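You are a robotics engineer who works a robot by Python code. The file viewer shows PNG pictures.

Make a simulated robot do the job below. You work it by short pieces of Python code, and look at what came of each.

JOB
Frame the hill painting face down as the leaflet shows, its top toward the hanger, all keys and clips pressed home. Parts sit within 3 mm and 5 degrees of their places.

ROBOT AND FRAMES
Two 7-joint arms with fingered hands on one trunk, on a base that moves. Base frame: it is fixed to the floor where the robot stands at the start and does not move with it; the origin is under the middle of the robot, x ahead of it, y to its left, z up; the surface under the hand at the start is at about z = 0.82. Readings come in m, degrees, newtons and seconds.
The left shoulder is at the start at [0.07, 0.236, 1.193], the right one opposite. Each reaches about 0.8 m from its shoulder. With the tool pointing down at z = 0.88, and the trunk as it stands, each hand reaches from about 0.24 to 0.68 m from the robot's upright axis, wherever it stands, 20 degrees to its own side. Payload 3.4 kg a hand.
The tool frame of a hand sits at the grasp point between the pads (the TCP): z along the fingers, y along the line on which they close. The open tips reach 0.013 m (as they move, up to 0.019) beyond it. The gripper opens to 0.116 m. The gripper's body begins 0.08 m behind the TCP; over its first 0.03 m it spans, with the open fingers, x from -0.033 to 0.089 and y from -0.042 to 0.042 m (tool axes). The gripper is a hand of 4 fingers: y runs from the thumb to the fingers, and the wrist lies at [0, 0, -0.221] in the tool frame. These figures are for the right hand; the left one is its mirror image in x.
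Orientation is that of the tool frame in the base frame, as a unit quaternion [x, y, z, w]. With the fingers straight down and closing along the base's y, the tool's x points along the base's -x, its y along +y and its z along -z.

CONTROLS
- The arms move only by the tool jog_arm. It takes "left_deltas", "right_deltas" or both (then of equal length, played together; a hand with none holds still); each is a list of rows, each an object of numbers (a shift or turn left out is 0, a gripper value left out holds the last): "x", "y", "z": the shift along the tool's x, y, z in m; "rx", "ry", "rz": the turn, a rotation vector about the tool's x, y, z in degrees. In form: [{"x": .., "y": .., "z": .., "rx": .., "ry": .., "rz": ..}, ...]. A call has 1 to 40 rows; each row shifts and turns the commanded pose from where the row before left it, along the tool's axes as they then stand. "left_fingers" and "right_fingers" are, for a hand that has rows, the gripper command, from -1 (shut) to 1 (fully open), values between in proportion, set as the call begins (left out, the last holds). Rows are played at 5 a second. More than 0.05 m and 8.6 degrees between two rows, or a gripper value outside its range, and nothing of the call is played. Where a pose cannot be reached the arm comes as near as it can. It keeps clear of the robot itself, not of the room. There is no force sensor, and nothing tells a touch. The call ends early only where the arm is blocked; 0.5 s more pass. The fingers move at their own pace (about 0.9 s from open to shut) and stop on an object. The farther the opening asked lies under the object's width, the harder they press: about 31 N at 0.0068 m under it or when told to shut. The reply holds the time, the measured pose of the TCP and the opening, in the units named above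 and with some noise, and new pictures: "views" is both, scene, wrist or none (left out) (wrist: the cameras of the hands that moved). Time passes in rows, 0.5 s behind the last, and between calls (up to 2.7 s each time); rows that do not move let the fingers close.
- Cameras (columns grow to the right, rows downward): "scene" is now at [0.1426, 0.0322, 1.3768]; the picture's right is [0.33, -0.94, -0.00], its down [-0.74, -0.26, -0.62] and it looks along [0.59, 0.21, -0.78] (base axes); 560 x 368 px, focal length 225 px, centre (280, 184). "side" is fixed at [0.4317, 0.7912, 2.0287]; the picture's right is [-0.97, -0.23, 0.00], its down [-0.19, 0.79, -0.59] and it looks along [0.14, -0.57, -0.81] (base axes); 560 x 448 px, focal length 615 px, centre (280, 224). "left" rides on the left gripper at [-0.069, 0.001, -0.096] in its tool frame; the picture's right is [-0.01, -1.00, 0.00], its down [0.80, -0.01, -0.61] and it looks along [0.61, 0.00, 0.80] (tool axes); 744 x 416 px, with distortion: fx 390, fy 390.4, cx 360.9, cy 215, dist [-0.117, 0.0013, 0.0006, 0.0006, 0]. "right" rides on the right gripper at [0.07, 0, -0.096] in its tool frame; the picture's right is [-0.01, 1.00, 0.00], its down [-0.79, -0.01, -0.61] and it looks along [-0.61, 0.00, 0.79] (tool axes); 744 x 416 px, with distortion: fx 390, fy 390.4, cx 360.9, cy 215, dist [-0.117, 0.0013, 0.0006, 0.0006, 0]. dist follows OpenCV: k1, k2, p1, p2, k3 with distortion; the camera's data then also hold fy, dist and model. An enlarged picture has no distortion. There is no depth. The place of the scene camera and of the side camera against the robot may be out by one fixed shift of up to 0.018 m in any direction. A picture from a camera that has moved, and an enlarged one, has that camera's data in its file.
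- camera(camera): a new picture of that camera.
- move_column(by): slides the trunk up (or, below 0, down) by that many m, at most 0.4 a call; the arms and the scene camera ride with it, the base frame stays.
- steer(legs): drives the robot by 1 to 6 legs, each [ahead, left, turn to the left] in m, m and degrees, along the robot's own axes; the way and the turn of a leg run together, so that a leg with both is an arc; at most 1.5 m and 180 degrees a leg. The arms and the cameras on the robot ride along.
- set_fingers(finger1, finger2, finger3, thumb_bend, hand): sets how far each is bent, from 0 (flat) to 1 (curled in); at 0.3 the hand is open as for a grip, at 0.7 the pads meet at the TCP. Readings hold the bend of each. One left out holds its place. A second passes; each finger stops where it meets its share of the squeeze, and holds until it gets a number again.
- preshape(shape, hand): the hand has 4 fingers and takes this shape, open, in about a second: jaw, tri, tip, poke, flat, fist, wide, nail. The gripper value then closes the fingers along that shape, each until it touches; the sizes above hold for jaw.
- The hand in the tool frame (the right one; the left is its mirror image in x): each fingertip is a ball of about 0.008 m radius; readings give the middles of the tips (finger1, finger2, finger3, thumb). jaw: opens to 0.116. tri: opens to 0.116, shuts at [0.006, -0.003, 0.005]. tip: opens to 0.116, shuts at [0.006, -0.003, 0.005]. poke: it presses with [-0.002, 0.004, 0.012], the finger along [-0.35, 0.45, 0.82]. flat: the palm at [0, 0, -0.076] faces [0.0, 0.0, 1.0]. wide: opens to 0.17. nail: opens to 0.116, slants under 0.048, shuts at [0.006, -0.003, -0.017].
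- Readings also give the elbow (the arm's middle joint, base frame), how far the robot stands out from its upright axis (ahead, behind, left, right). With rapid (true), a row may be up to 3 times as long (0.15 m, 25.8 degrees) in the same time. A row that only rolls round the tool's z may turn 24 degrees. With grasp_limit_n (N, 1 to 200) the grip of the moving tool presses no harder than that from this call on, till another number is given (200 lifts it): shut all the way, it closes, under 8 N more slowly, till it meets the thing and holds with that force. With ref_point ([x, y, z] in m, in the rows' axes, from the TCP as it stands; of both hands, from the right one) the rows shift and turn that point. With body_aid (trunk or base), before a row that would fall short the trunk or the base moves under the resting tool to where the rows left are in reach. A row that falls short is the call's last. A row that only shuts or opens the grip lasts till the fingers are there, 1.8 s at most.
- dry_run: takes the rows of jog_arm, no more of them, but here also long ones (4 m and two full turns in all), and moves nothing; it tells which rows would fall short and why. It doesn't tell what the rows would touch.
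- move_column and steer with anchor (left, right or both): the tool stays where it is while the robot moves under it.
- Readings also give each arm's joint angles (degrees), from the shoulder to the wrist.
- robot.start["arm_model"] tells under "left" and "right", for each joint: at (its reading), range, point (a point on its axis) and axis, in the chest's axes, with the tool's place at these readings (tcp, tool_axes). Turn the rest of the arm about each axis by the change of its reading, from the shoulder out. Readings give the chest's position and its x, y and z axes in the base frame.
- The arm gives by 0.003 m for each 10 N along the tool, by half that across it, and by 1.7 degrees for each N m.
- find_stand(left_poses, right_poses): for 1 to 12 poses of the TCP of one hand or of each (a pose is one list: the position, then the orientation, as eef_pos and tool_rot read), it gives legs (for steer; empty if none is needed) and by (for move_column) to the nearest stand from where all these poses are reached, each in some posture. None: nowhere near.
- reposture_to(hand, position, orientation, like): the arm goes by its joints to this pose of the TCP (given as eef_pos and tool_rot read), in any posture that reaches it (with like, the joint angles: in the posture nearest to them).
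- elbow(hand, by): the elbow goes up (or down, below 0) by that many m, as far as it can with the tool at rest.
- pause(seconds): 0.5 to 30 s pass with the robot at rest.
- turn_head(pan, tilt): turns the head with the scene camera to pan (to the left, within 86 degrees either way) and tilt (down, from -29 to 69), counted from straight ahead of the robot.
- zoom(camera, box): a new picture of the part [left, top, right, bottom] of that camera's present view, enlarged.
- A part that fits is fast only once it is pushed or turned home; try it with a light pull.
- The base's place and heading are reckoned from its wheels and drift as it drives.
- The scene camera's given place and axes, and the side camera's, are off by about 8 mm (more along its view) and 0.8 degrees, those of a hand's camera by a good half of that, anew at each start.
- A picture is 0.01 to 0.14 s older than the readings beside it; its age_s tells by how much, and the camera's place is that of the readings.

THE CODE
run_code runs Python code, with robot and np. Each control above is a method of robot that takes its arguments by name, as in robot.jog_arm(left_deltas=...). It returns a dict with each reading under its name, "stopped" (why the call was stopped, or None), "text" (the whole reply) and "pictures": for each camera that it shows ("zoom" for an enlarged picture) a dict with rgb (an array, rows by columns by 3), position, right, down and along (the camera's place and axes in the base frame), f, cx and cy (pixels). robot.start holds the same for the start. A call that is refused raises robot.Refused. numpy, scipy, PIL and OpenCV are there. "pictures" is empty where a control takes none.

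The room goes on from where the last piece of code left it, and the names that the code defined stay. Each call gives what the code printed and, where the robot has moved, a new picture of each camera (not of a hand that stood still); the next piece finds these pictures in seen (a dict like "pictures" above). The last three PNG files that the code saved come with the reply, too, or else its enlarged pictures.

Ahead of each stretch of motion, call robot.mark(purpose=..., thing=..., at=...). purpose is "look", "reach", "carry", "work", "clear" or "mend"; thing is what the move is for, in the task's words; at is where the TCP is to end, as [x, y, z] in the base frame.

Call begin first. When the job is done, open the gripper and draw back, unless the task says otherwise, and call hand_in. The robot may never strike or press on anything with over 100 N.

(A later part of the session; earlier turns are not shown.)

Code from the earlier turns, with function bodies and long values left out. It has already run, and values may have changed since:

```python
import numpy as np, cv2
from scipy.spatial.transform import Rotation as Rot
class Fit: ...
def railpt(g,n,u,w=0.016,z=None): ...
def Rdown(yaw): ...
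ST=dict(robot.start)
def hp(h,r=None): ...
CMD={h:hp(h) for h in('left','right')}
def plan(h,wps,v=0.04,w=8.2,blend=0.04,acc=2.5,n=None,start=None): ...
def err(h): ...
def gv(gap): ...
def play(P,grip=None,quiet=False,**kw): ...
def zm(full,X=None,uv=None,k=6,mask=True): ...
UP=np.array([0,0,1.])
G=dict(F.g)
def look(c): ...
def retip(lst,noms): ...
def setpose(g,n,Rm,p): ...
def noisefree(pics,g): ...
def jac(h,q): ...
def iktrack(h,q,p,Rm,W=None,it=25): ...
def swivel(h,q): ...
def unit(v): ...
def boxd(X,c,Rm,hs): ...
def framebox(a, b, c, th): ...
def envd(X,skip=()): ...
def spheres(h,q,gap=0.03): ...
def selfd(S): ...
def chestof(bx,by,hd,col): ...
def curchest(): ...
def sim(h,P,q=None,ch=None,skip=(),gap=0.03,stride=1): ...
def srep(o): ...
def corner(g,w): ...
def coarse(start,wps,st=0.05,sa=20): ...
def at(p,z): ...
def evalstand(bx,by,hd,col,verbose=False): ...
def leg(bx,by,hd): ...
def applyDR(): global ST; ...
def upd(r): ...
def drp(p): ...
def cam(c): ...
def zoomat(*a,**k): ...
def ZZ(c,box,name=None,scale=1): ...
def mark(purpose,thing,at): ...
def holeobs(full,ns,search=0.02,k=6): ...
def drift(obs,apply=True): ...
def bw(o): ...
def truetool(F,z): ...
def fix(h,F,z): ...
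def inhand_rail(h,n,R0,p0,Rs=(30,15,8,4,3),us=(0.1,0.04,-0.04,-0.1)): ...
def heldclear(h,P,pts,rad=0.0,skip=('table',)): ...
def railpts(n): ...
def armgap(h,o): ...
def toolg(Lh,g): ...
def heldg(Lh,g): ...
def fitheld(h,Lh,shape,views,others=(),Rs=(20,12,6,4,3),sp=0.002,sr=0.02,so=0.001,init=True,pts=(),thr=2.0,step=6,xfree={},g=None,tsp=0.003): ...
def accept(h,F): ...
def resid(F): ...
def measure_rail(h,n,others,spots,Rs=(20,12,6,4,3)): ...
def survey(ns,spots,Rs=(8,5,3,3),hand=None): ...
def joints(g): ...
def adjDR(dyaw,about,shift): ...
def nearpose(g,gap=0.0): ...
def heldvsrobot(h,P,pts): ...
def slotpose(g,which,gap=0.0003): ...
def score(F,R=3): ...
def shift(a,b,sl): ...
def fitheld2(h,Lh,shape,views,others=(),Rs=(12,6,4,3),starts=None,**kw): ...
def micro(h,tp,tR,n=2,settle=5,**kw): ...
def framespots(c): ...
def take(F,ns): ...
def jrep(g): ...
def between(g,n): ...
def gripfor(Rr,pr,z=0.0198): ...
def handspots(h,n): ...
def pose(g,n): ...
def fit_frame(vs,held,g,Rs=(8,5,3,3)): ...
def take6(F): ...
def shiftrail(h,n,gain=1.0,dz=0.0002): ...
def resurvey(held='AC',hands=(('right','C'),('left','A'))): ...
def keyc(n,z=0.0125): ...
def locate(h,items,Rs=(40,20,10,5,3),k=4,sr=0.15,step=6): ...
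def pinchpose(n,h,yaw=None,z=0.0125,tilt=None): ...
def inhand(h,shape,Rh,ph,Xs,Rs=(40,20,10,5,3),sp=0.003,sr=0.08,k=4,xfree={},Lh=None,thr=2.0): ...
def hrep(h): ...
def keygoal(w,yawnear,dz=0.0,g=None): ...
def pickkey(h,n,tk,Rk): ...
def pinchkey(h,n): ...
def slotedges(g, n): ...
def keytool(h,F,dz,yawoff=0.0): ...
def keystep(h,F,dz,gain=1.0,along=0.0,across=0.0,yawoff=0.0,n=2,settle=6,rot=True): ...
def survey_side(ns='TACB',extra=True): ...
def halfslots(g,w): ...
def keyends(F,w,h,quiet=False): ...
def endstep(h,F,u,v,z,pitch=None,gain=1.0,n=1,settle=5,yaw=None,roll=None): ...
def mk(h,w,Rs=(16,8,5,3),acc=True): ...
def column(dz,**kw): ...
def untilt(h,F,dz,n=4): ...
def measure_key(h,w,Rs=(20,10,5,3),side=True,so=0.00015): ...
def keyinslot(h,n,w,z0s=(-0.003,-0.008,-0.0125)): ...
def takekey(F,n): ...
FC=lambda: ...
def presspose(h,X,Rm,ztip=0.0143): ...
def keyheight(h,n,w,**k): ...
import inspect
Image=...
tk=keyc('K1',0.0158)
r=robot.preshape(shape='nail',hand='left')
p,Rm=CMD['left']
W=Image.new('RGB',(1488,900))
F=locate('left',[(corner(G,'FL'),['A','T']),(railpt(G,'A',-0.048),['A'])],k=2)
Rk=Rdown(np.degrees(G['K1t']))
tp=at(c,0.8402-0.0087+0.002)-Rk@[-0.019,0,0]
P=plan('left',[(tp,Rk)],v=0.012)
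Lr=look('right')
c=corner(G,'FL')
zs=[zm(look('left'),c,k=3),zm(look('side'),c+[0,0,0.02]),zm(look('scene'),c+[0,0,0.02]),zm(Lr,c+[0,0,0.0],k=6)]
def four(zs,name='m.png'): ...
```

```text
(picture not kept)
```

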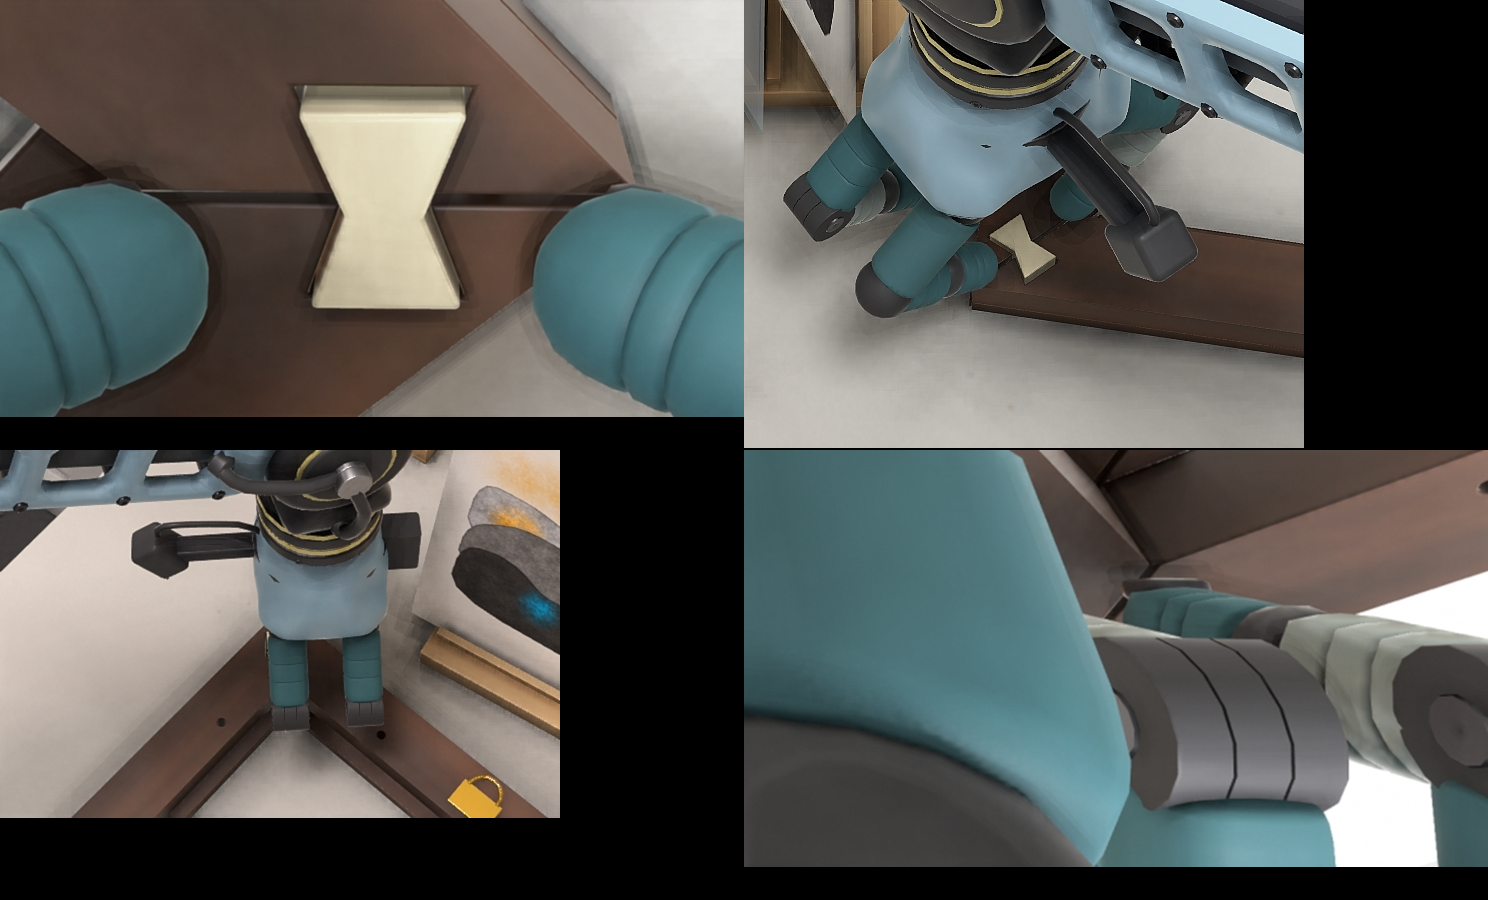

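```python
p,Rm=CMD['left']
mark('work','key',p+[0,0,-0.003])
micro('left',p+Rm@[0,-0.0008,0.0033],Rm,1,2); print(err('left'))
play({'left':[CMD['left']]},{'left':-1.},grasp_limit_n=6)
print(ST['left_fingertips'])
Lr=look('right'); c=corner(G,'FL')
zs=[zm(look('left'),c,k=3),zm(look('side'),c+[0,0,0.0]),zm(look('scene'),c+[0,0,0.02]),zm(Lr,c+[0,0,0.0],k=6)]; four(zs); zs0=zs
```

```text
step [ 0.52  0.61 -3.3 ] 0.0
(array([ 0.4097, -1.9214,  2.3   ]), array([-0.039 , -0.1077, -0.5178]))
left t 154.1 p [0.5281 0.2233 0.831 ] err mm [ 0.6 -3.9  0.8] deg [-0.11  0.04 -0.52] gap 0.0078 q [52.8, 28.0, -86.9, 74.2, -119.0, 67.7, 73.6] elb [0.263 0.314 1.183] chest [ 0.1755 -0.1116  1.3342]
[[-0.0192, 0.0118, -0.0184], [0.0183, 0.0126, -0.0168], [0.019, -0.0121, -0.0173], [-0.0192, -0.0111, -0.0182]]
at 154 s; pictures: scene, left, side, t.png, m.png
```

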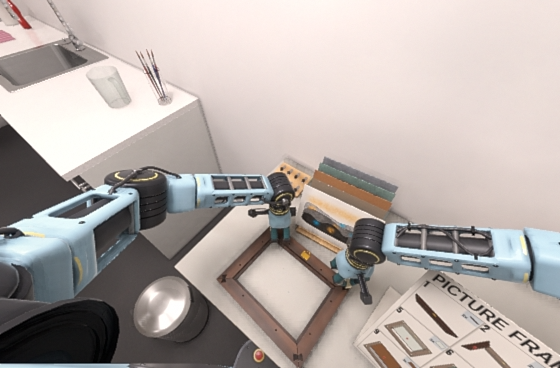

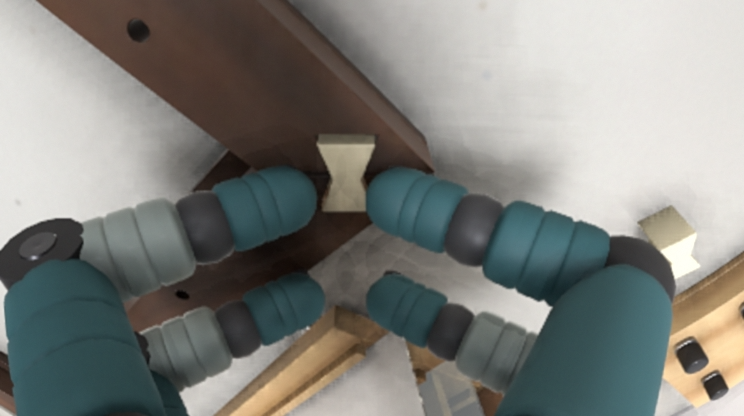

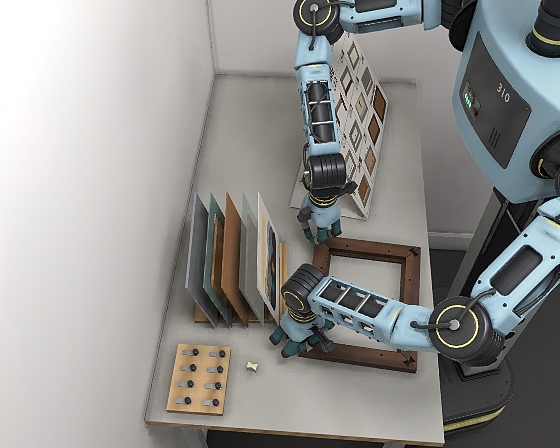

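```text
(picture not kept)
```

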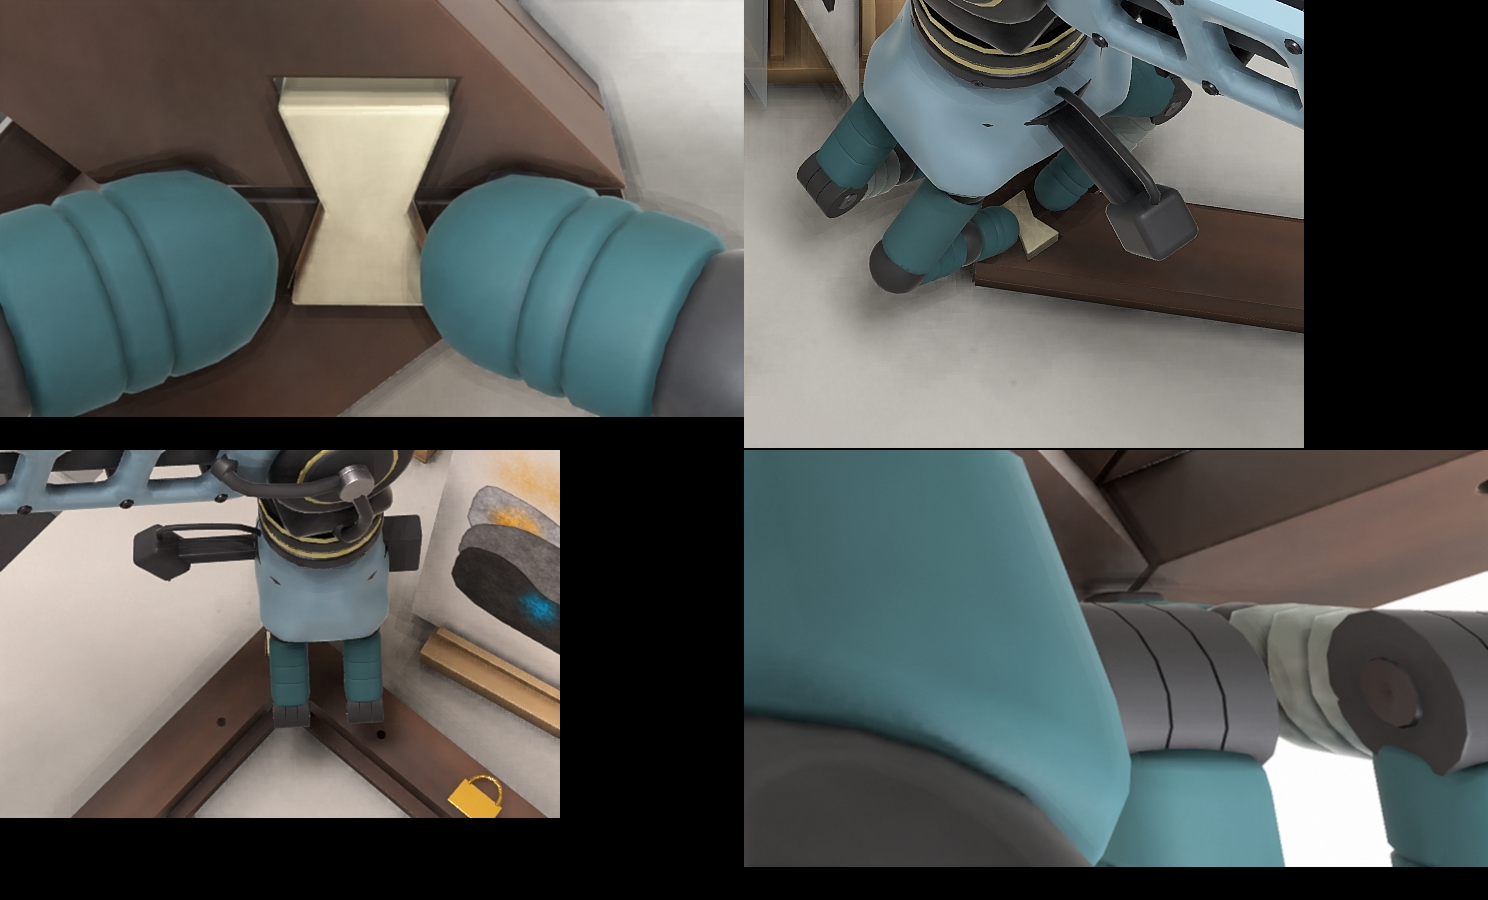

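```python
p,Rm=CMD['left']
micro('left',p+[0,0,0.005],Rm,2,3); print(err('left'),ST['left_finger_gap'])
Lr=look('right'); c=corner(G,'FL')
zs=[zm(look('left'),c,k=3),zm(look('side'),c+[0,0,0.0]),zm(look('scene'),c+[0,0,0.02]),zm(Lr,c+[0,0,0.0],k=6)]; four(zs)
```

```text
step [0. 0. 5.] 0.0
(array([ 0.4091, -1.8214,  0.3   ]), array([-0.1467, -0.0688, -0.5178])) 0.0
at 155 s; pictures: scene, left, side, t.png, m.png
```

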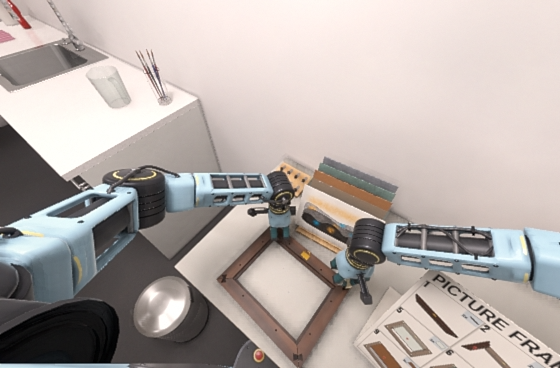

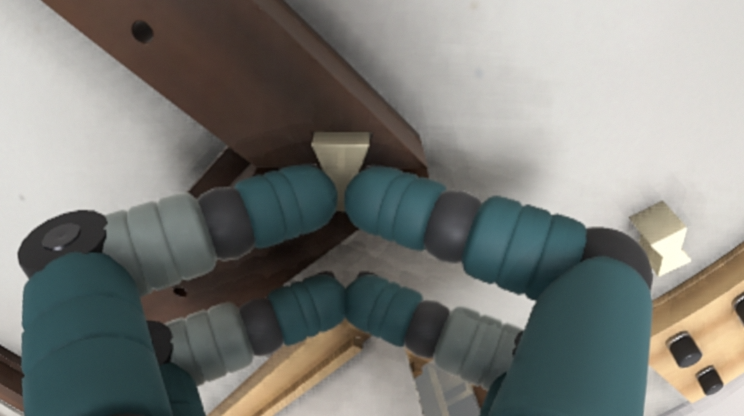

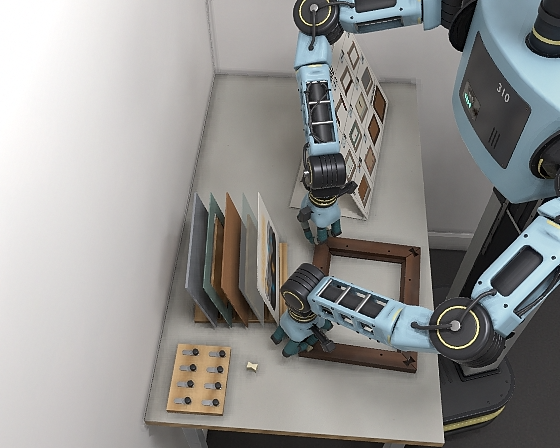

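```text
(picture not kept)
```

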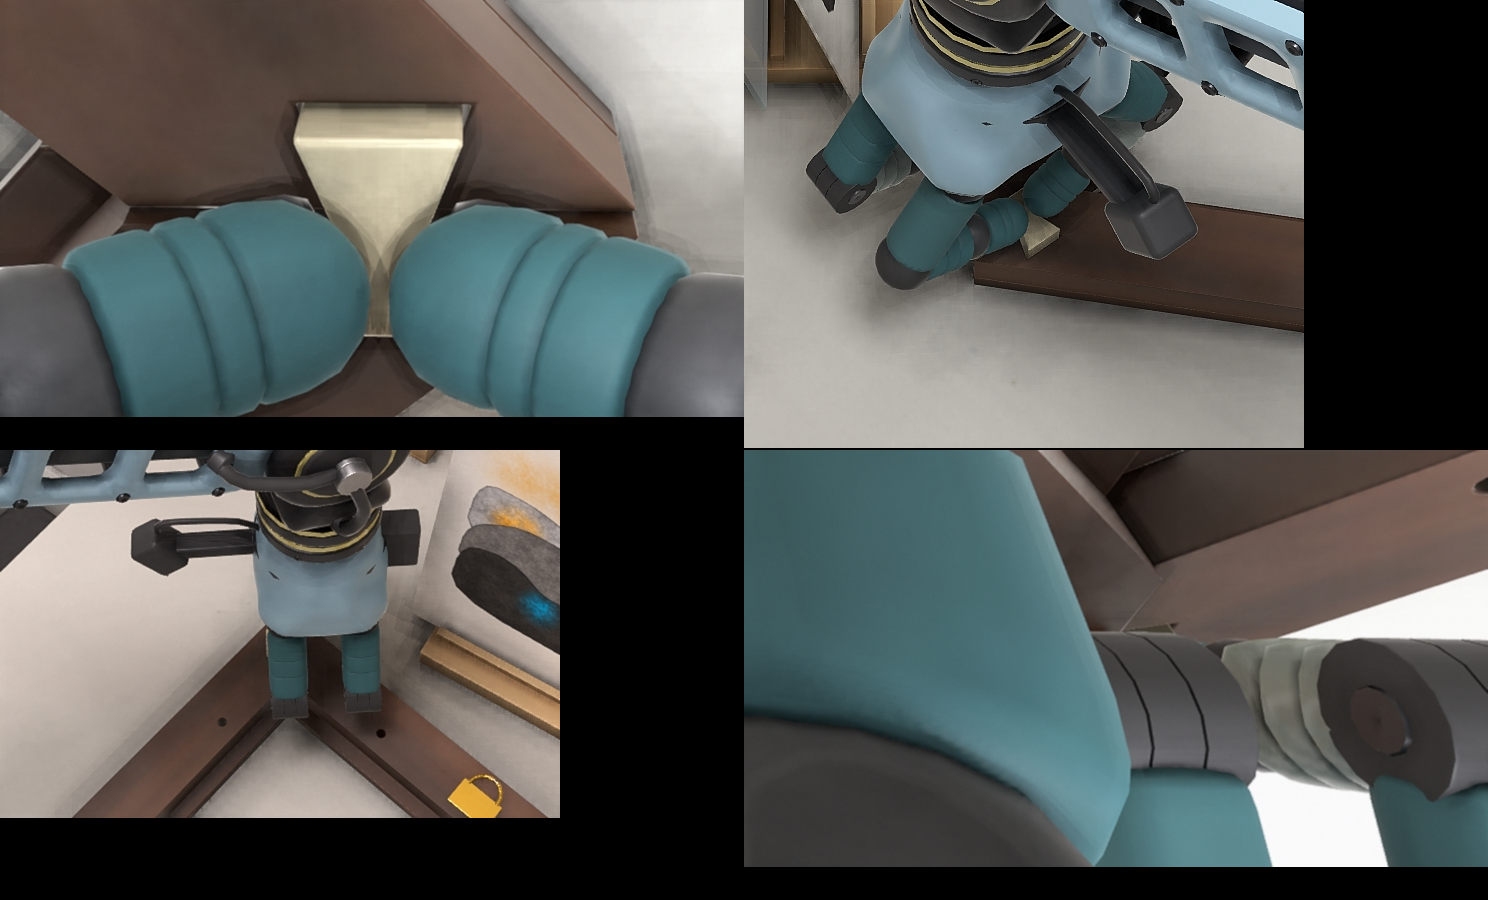

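```python
print(ST['left_fingertips'],hp('left')[0])
def cr(z,b,s): return np.array(Image.fromarray(z['rgb']).crop(b).resize(((b[2]-b[0])*s,(b[3]-b[1])*s),Image.BICUBIC))
b=(210,180,355,292)
four([cr(zs0[1],b,4),cr(zs[1],b,4),cr(zs0[0],(240,40,500,190),2),cr(zs[0],(255,65,515,215),2)])
print(zs0[0]['position'],zs[0]['position'])
```

```text
[[-0.019, 0.0082, -0.017], [0.0186, 0.0073, -0.0176], [0.0186, -0.0061, -0.0183], [-0.0198, -0.008, -0.0174]] [0.5279 0.2254 0.8355]
[0.4731 0.2693 0.9267] [0.4751 0.271  0.9305]
at 155 s; pictures: m.png
```

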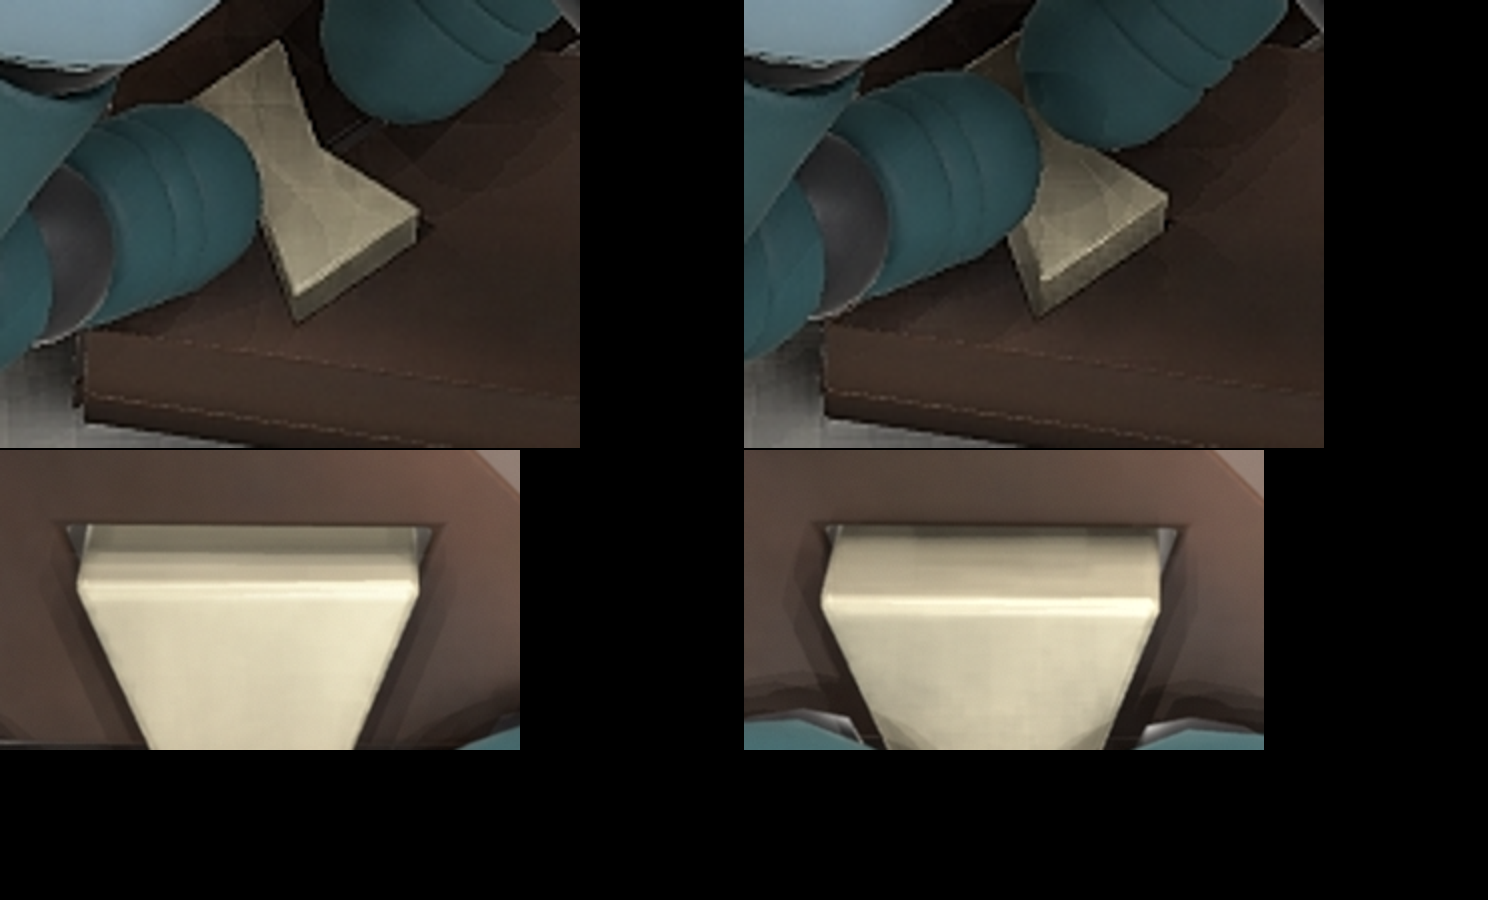

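```python
FS=survey_side()
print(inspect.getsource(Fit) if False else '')
F=keyheight('left','K1','FL',z0s=(-0.0125,-0.010,-0.008))
g=F.g; Rk,pk=pose(g,'K1'); J=joints(g)['FL']; print(J)
def keyvs(g,n,w):
    Rk,pk=pose(g,n); out=[]
    for nm,c,ax in halfslots(g,w):
        s_=np.sign(Rk[:,0]@ax); ac=np.cross(UP,ax)
        for hz in(0,g['kH']):
            e=pk+Rk@[s_*g['kc'],0,hz]; out.append((nm,'top' if hz else 'bot',round((g['c']-(e-c)@ax)*1000,2),round((e-c)@ac*1000,2),round((e-c)[2]*1000,2)))
    print(out)
keyvs(g,'K1','FL')
print([m for m in dir(F) if not m.startswith('_')])
```

```text
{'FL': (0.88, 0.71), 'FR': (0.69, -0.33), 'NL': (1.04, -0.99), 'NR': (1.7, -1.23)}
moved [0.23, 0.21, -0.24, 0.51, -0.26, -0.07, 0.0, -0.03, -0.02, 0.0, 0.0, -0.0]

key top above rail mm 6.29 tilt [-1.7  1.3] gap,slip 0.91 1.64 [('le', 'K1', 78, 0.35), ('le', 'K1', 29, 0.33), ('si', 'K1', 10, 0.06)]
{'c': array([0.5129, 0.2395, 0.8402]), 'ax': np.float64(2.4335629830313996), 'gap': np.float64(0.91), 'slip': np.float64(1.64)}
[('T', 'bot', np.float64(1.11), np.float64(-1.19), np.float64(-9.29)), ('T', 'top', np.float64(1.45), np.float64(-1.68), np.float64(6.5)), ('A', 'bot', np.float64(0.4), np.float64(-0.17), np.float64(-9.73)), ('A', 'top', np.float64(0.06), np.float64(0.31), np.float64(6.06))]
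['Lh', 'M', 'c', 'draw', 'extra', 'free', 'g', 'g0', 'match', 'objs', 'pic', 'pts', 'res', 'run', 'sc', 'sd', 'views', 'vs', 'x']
at 155 s; pictures: t.png
```

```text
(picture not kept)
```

```python
Lh=look('left'); S=look('scene'); D=look('side')
def gam(z,g_=0.6): return (255*(z['rgb']/255.)**g_).astype(np.uint8)
four([gam(zm(Lh,uv=(250,160),k=6)),gam(zm(Lh,uv=(410,160),k=6)),gam(zm(look('right'),corner(G,'FL')+[-0.01,-0.02,0],k=6)),gam(zm(look('right'),corner(G,'FR'),k=3))])
```

```text
at 155 s; pictures: t.png, m.png
```

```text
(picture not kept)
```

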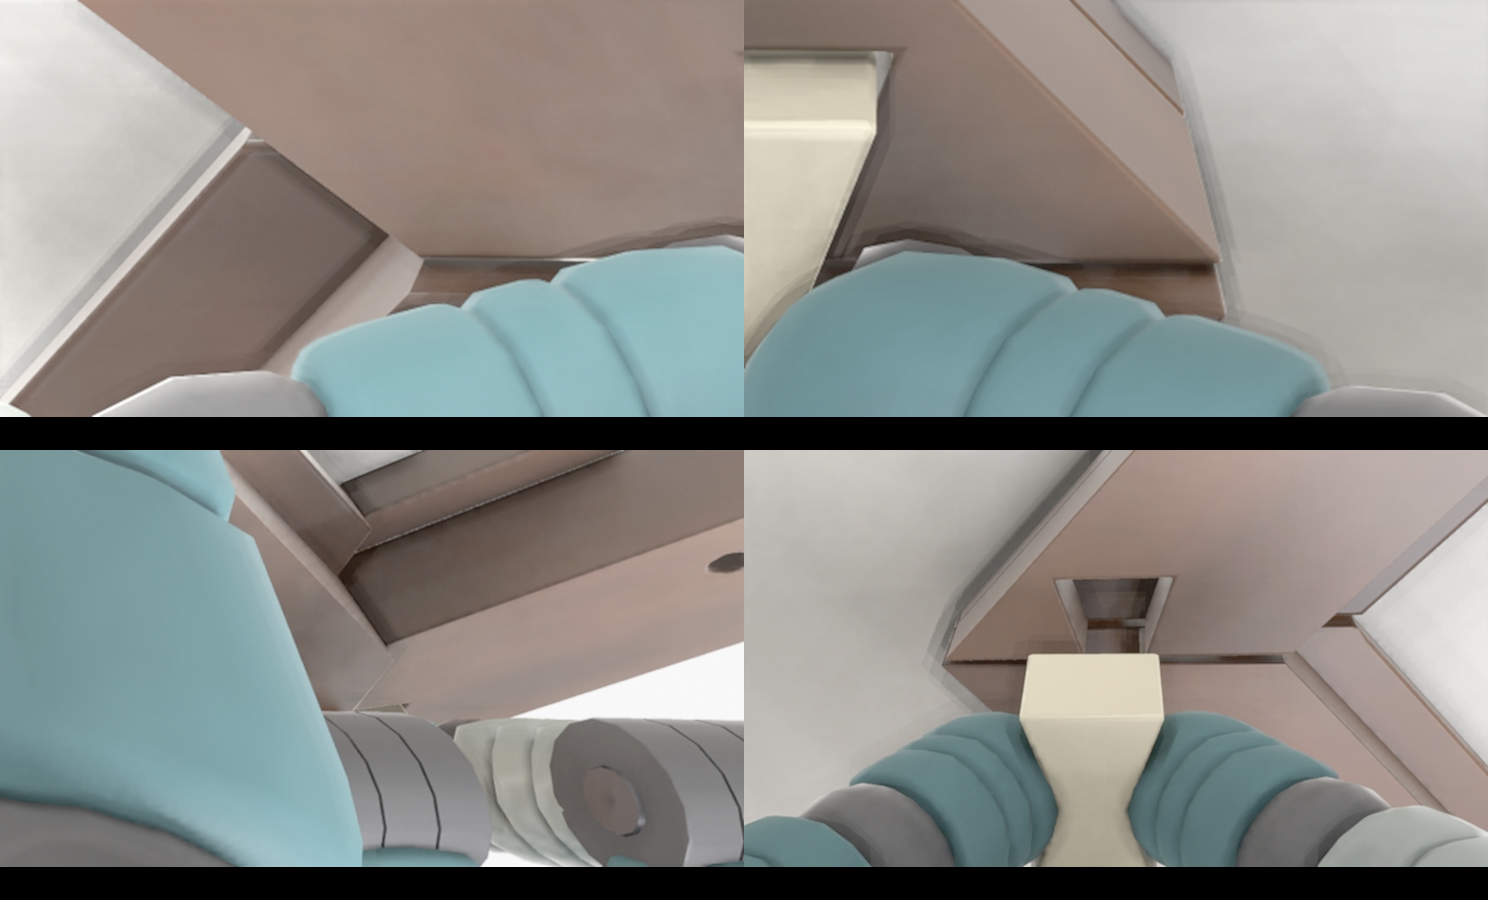

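```python
G['K1z']=0.0195+0.002-0.0158
p,Rm=CMD['left']; ax=np.array([np.cos(G['K1t']),np.sin(G['K1t']),0])
mark('work','key',p+ax*0.0016)
micro('left',p+ax*0.0017,Rm,1,4); print(err('left'),ST['left_finger_gap'])
Lh=look('left')
four([gam(zm(Lh,uv=(250,160),k=6)),gam(zm(Lh,uv=(390,160),k=5)),gam(zm(look('right'),corner(G,'FL')+[-0.01,-0.02,0],k=6)),gam(zm(look('right'),corner(G,'FR'),k=3))])
```

```text
step [-1.3  1.1  0. ] 0.0
(array([-0.4953, -2.1297,  0.1   ]), array([-0.1467, -0.0688, -0.5178])) 0.0
at 156 s; pictures: scene, side, t.png, m.png
```

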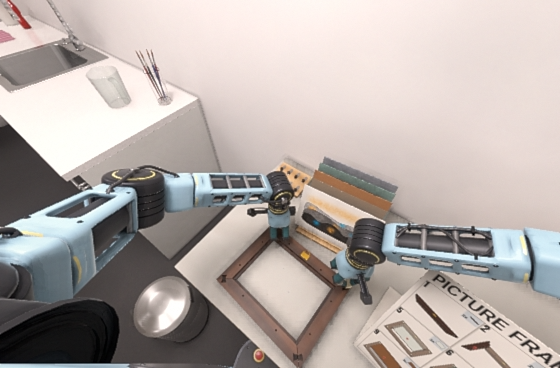

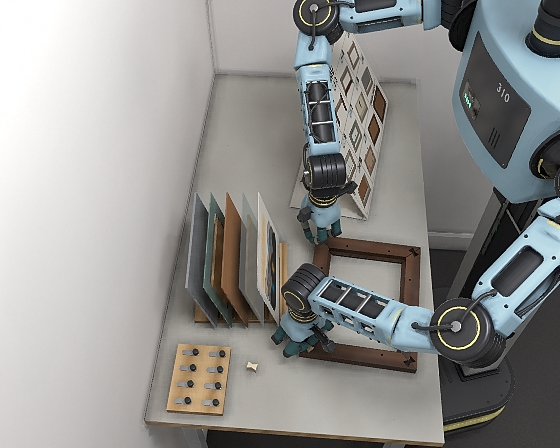

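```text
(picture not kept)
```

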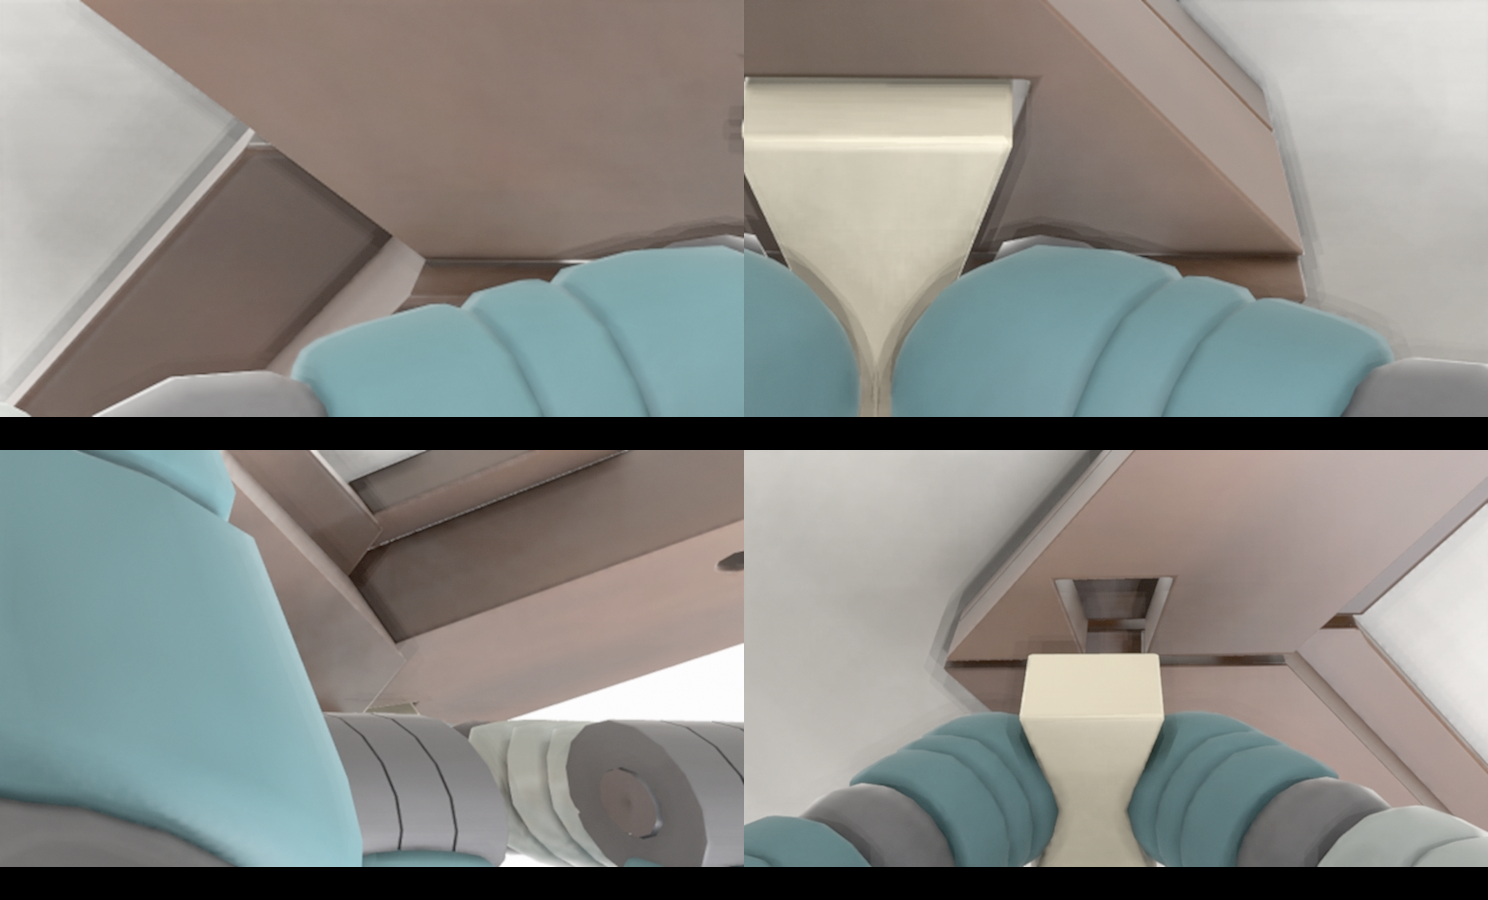

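```python
p,Rm=CMD['left']
micro('left',p+[0,0,-0.005],Rm,2,4); print(err('left'),ST['left_finger_gap'],ST['left_fingertips'])
Lh=look('left')
four([gam(zm(Lh,uv=(250,160),k=6)),gam(zm(Lh,uv=(390,160),k=5)),gam(zm(look('right'),corner(G,'FL')+[-0.01,-0.02,0],k=6)),cr(zm(look('side'),corner(G,'FL')),(210,180,355,292),4)])
```

```text
step [ 0.  0. -5.] 0.0
(array([ 0.8167, -4.1218,  1.2   ]), array([-0.1077,  0.039 , -0.5178])) 0.0 [[-0.019, 0.0082, -0.017], [0.0193, 0.0062, -0.0183], [0.019, -0.0062, -0.018], [-0.0198, -0.008, -0.0174]]
at 158 s; pictures: scene, left, side, t.png, m.png
```

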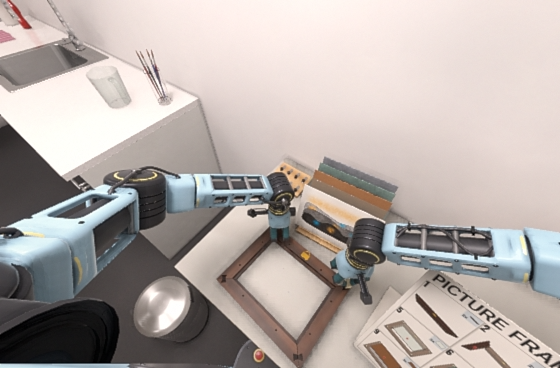

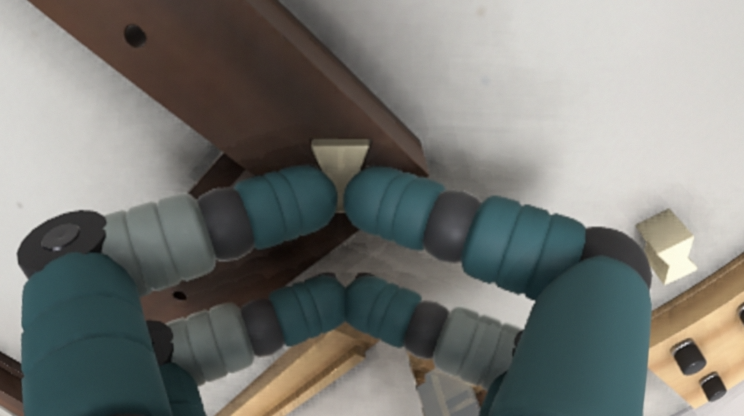

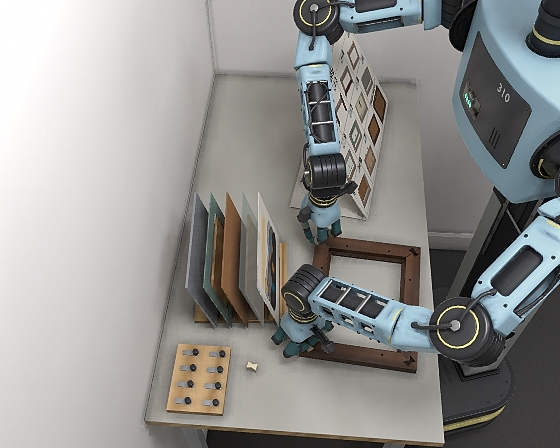

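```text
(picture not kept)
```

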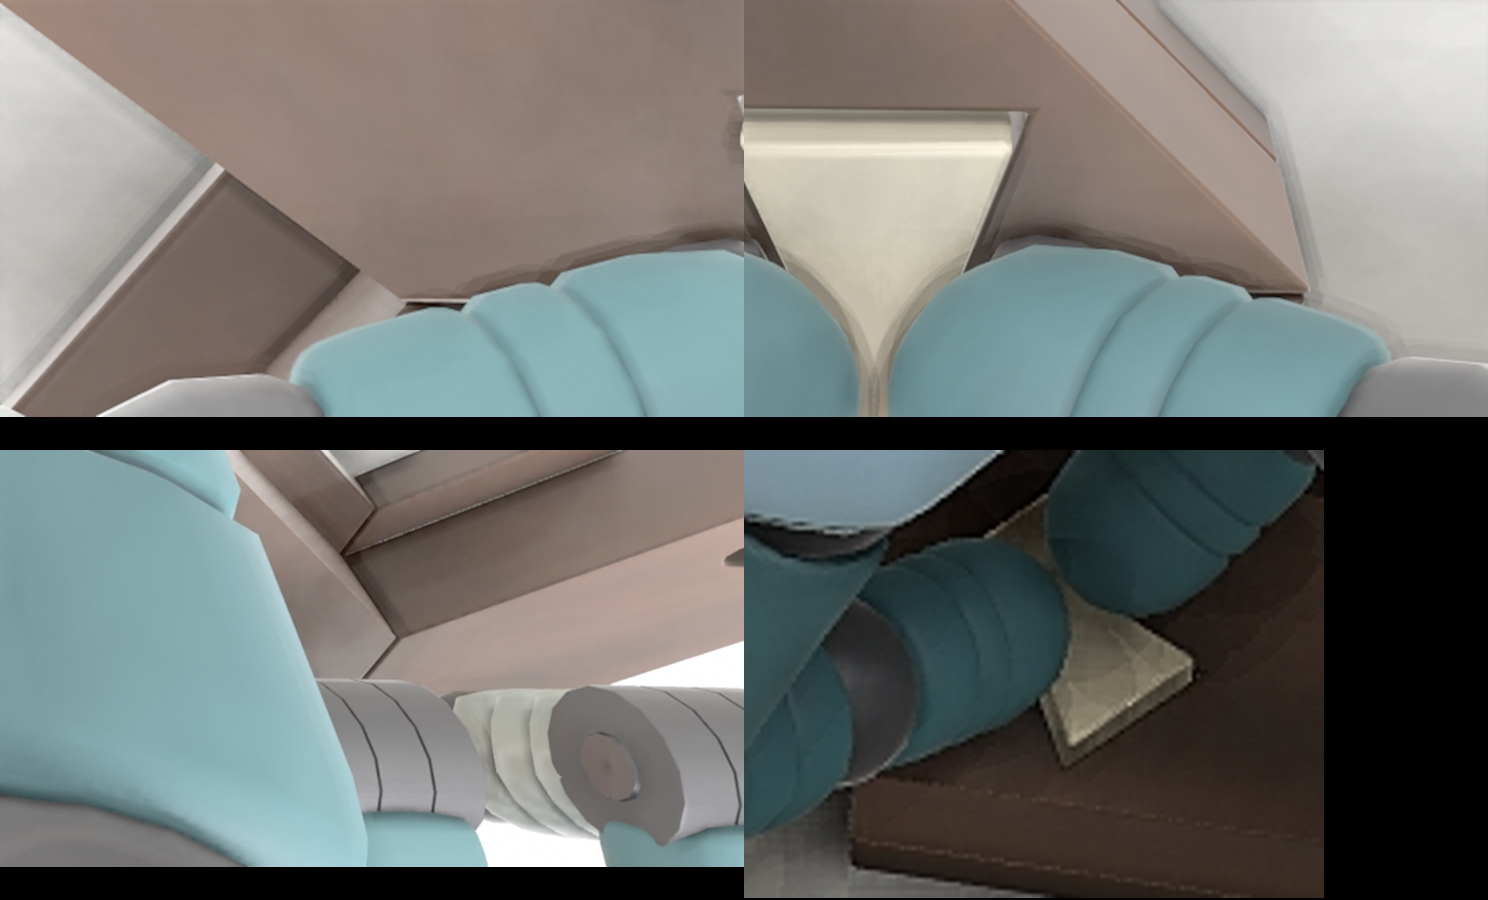

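```python
p,Rm=CMD['left']
micro('left',p+[0,0,0.004],Rm,1,3); print(err('left'),ST['left_finger_gap'])
Lh=look('left')
four([gam(zm(Lh,uv=(250,160),k=6)),gam(zm(Lh,uv=(390,160),k=5)),gam(zm(look('right'),corner(G,'FL')+[-0.01,-0.02,0],k=6)),cr(zm(look('side'),corner(G,'FL')),(210,180,355,292),4)])
```

```text
step [0. 0. 4.] 0.0
(array([ 0.7095, -2.9225, -0.7   ]), array([-0.1467, -0.0688, -0.5178])) 0.0
at 159 s; pictures: scene, left, side, t.png, m.png
```

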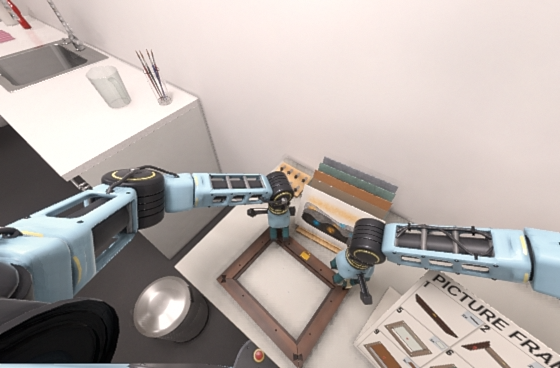

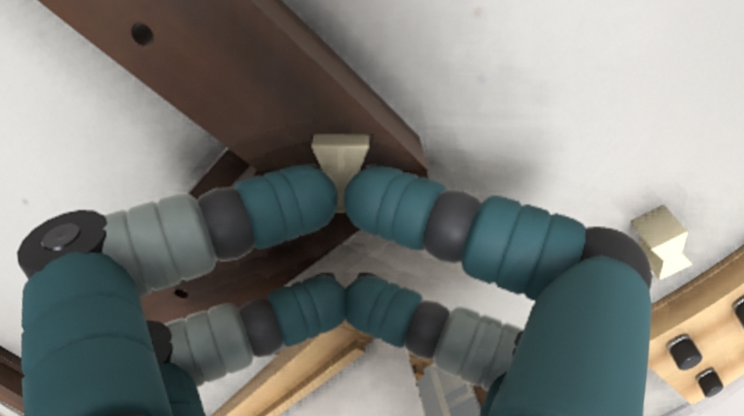

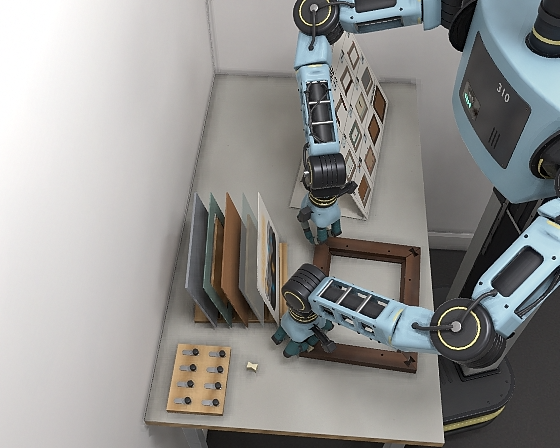

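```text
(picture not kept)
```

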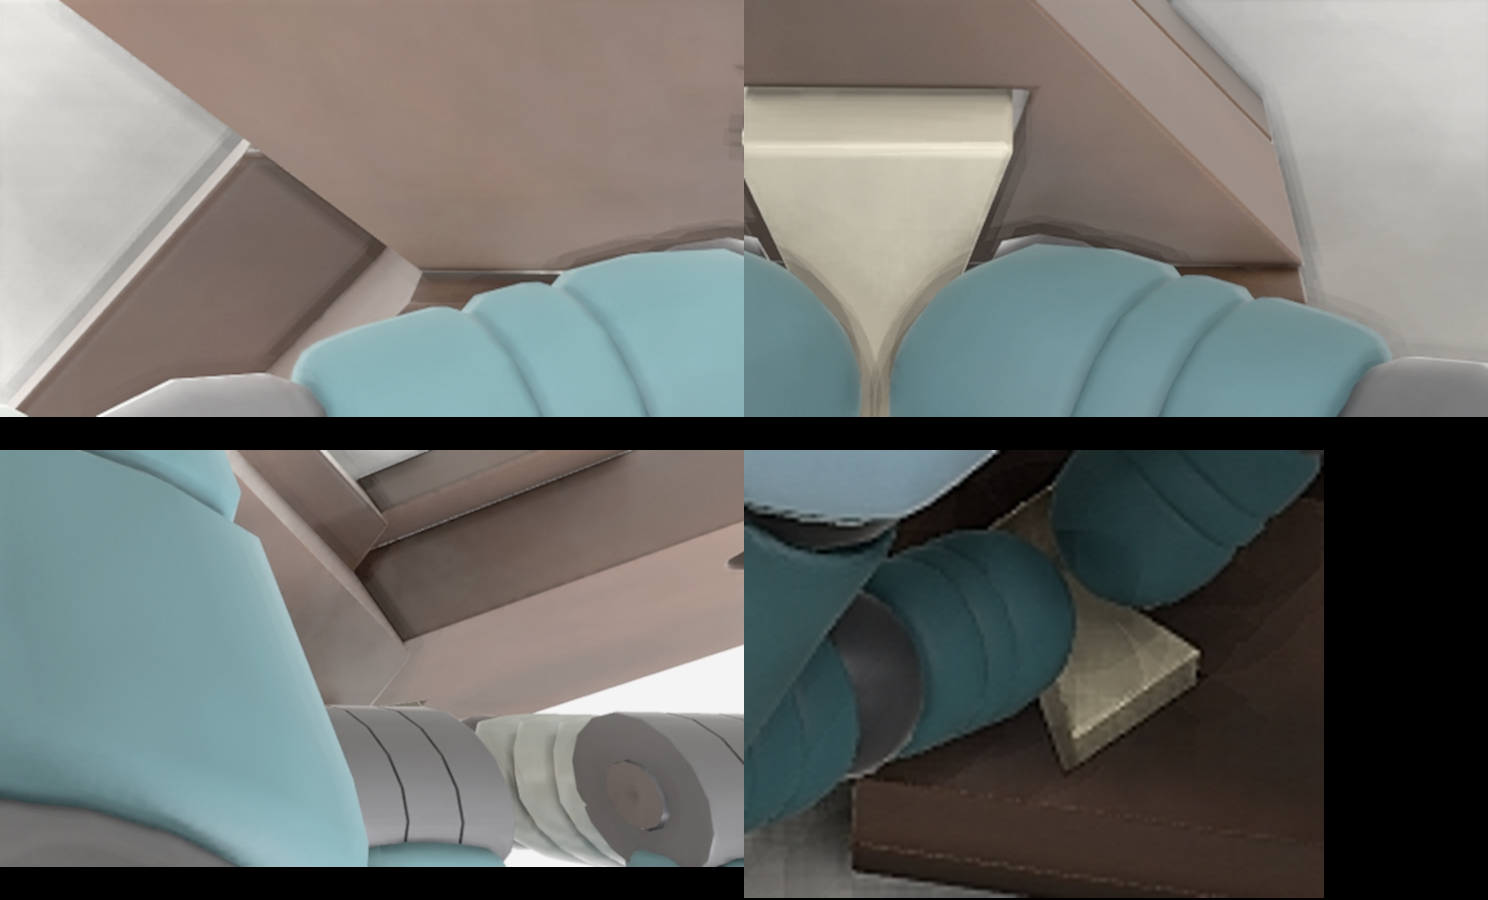

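```python
p,Rm=CMD['left']; p0=p+[0,0,-0.003]
micro('left',p0,Rm,1,1)
play({'left':[CMD['left']]},{'left':gv(0.018)},quiet=True,grasp_limit_n=30)
PULLPOSE=(p0.copy(),Rm.copy())
Xk=p0+Rm@[-0.019,0,-0.0077]+[0,0,0.0015]; print('key top',Xk,corner(G,'FL'))
Rp=Rm@Rot.from_euler('y',6,degrees=True).as_matrix()
if (Rp@[0.038,0,0])[2]<0: Rp=Rm@Rot.from_euler('y',-6,degrees=True).as_matrix()
tp=presspose('left',Xk,Rp,ztip=-0.0077); print(tp,ST['left_fingertips'])
mark('work','key',tp)
P=plan('left',[(p0+[0,0,0.006],Rm),(tp+[0,0,0.004],Rp),(tp+[0,0,0.0005],Rp)],v=0.007,blend=0.003); play({'left':P+[P[-1]]*3})
Lh=look('left')
four([gam(zm(Lh,corner(G,'FL'),k=3)),zm(look('side'),corner(G,'FL')),gam(zm(look('right'),corner(G,'FL')+[-0.01,-0.02,0],k=6)),zm(look('scene'),corner(G,'FL'))])
```

```text
step [ 0.  0. -3.] 0.0
key top [0.5116 0.2406 0.8404] [0.5132 0.2392 0.8402]
[0.5381 0.2415 0.8347] [[-0.0194, 0.0171, -0.0167], [0.0195, 0.0168, -0.0178], [0.0196, -0.0169, -0.0168], [-0.0192, -0.0175, -0.0171]]
left t 162.6 p [0.5373 0.2385 0.8369] err mm [-0.9 -3.   1.7] deg [-0.04 -0.23 -0.59] gap 0.0176 q [51.8, 32.0, -84.2, 75.2, -116.4, 62.2, 68.7] elb [0.25  0.325 1.184] chest [ 0.1755 -0.1112  1.3342]
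at 163 s; pictures: scene, left, side, t.png, m.png
```

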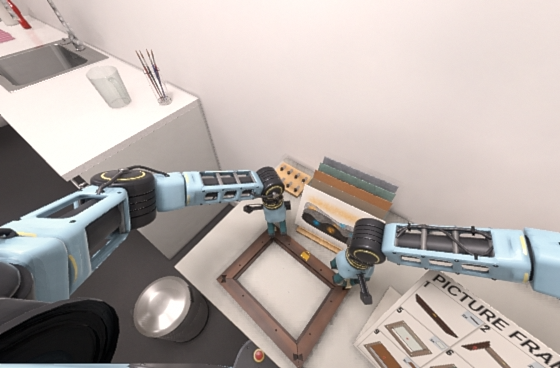

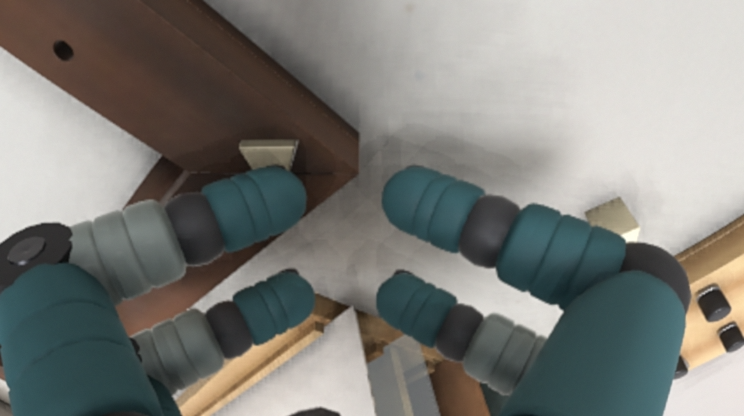

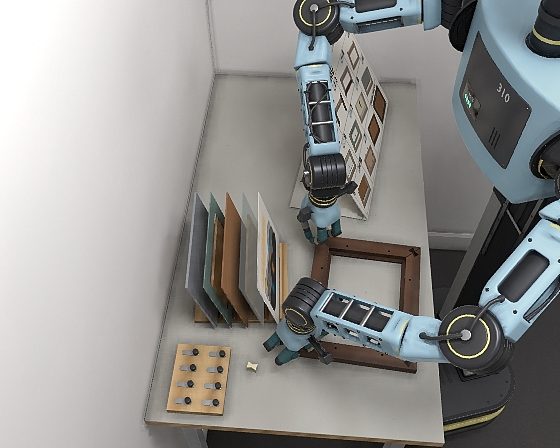

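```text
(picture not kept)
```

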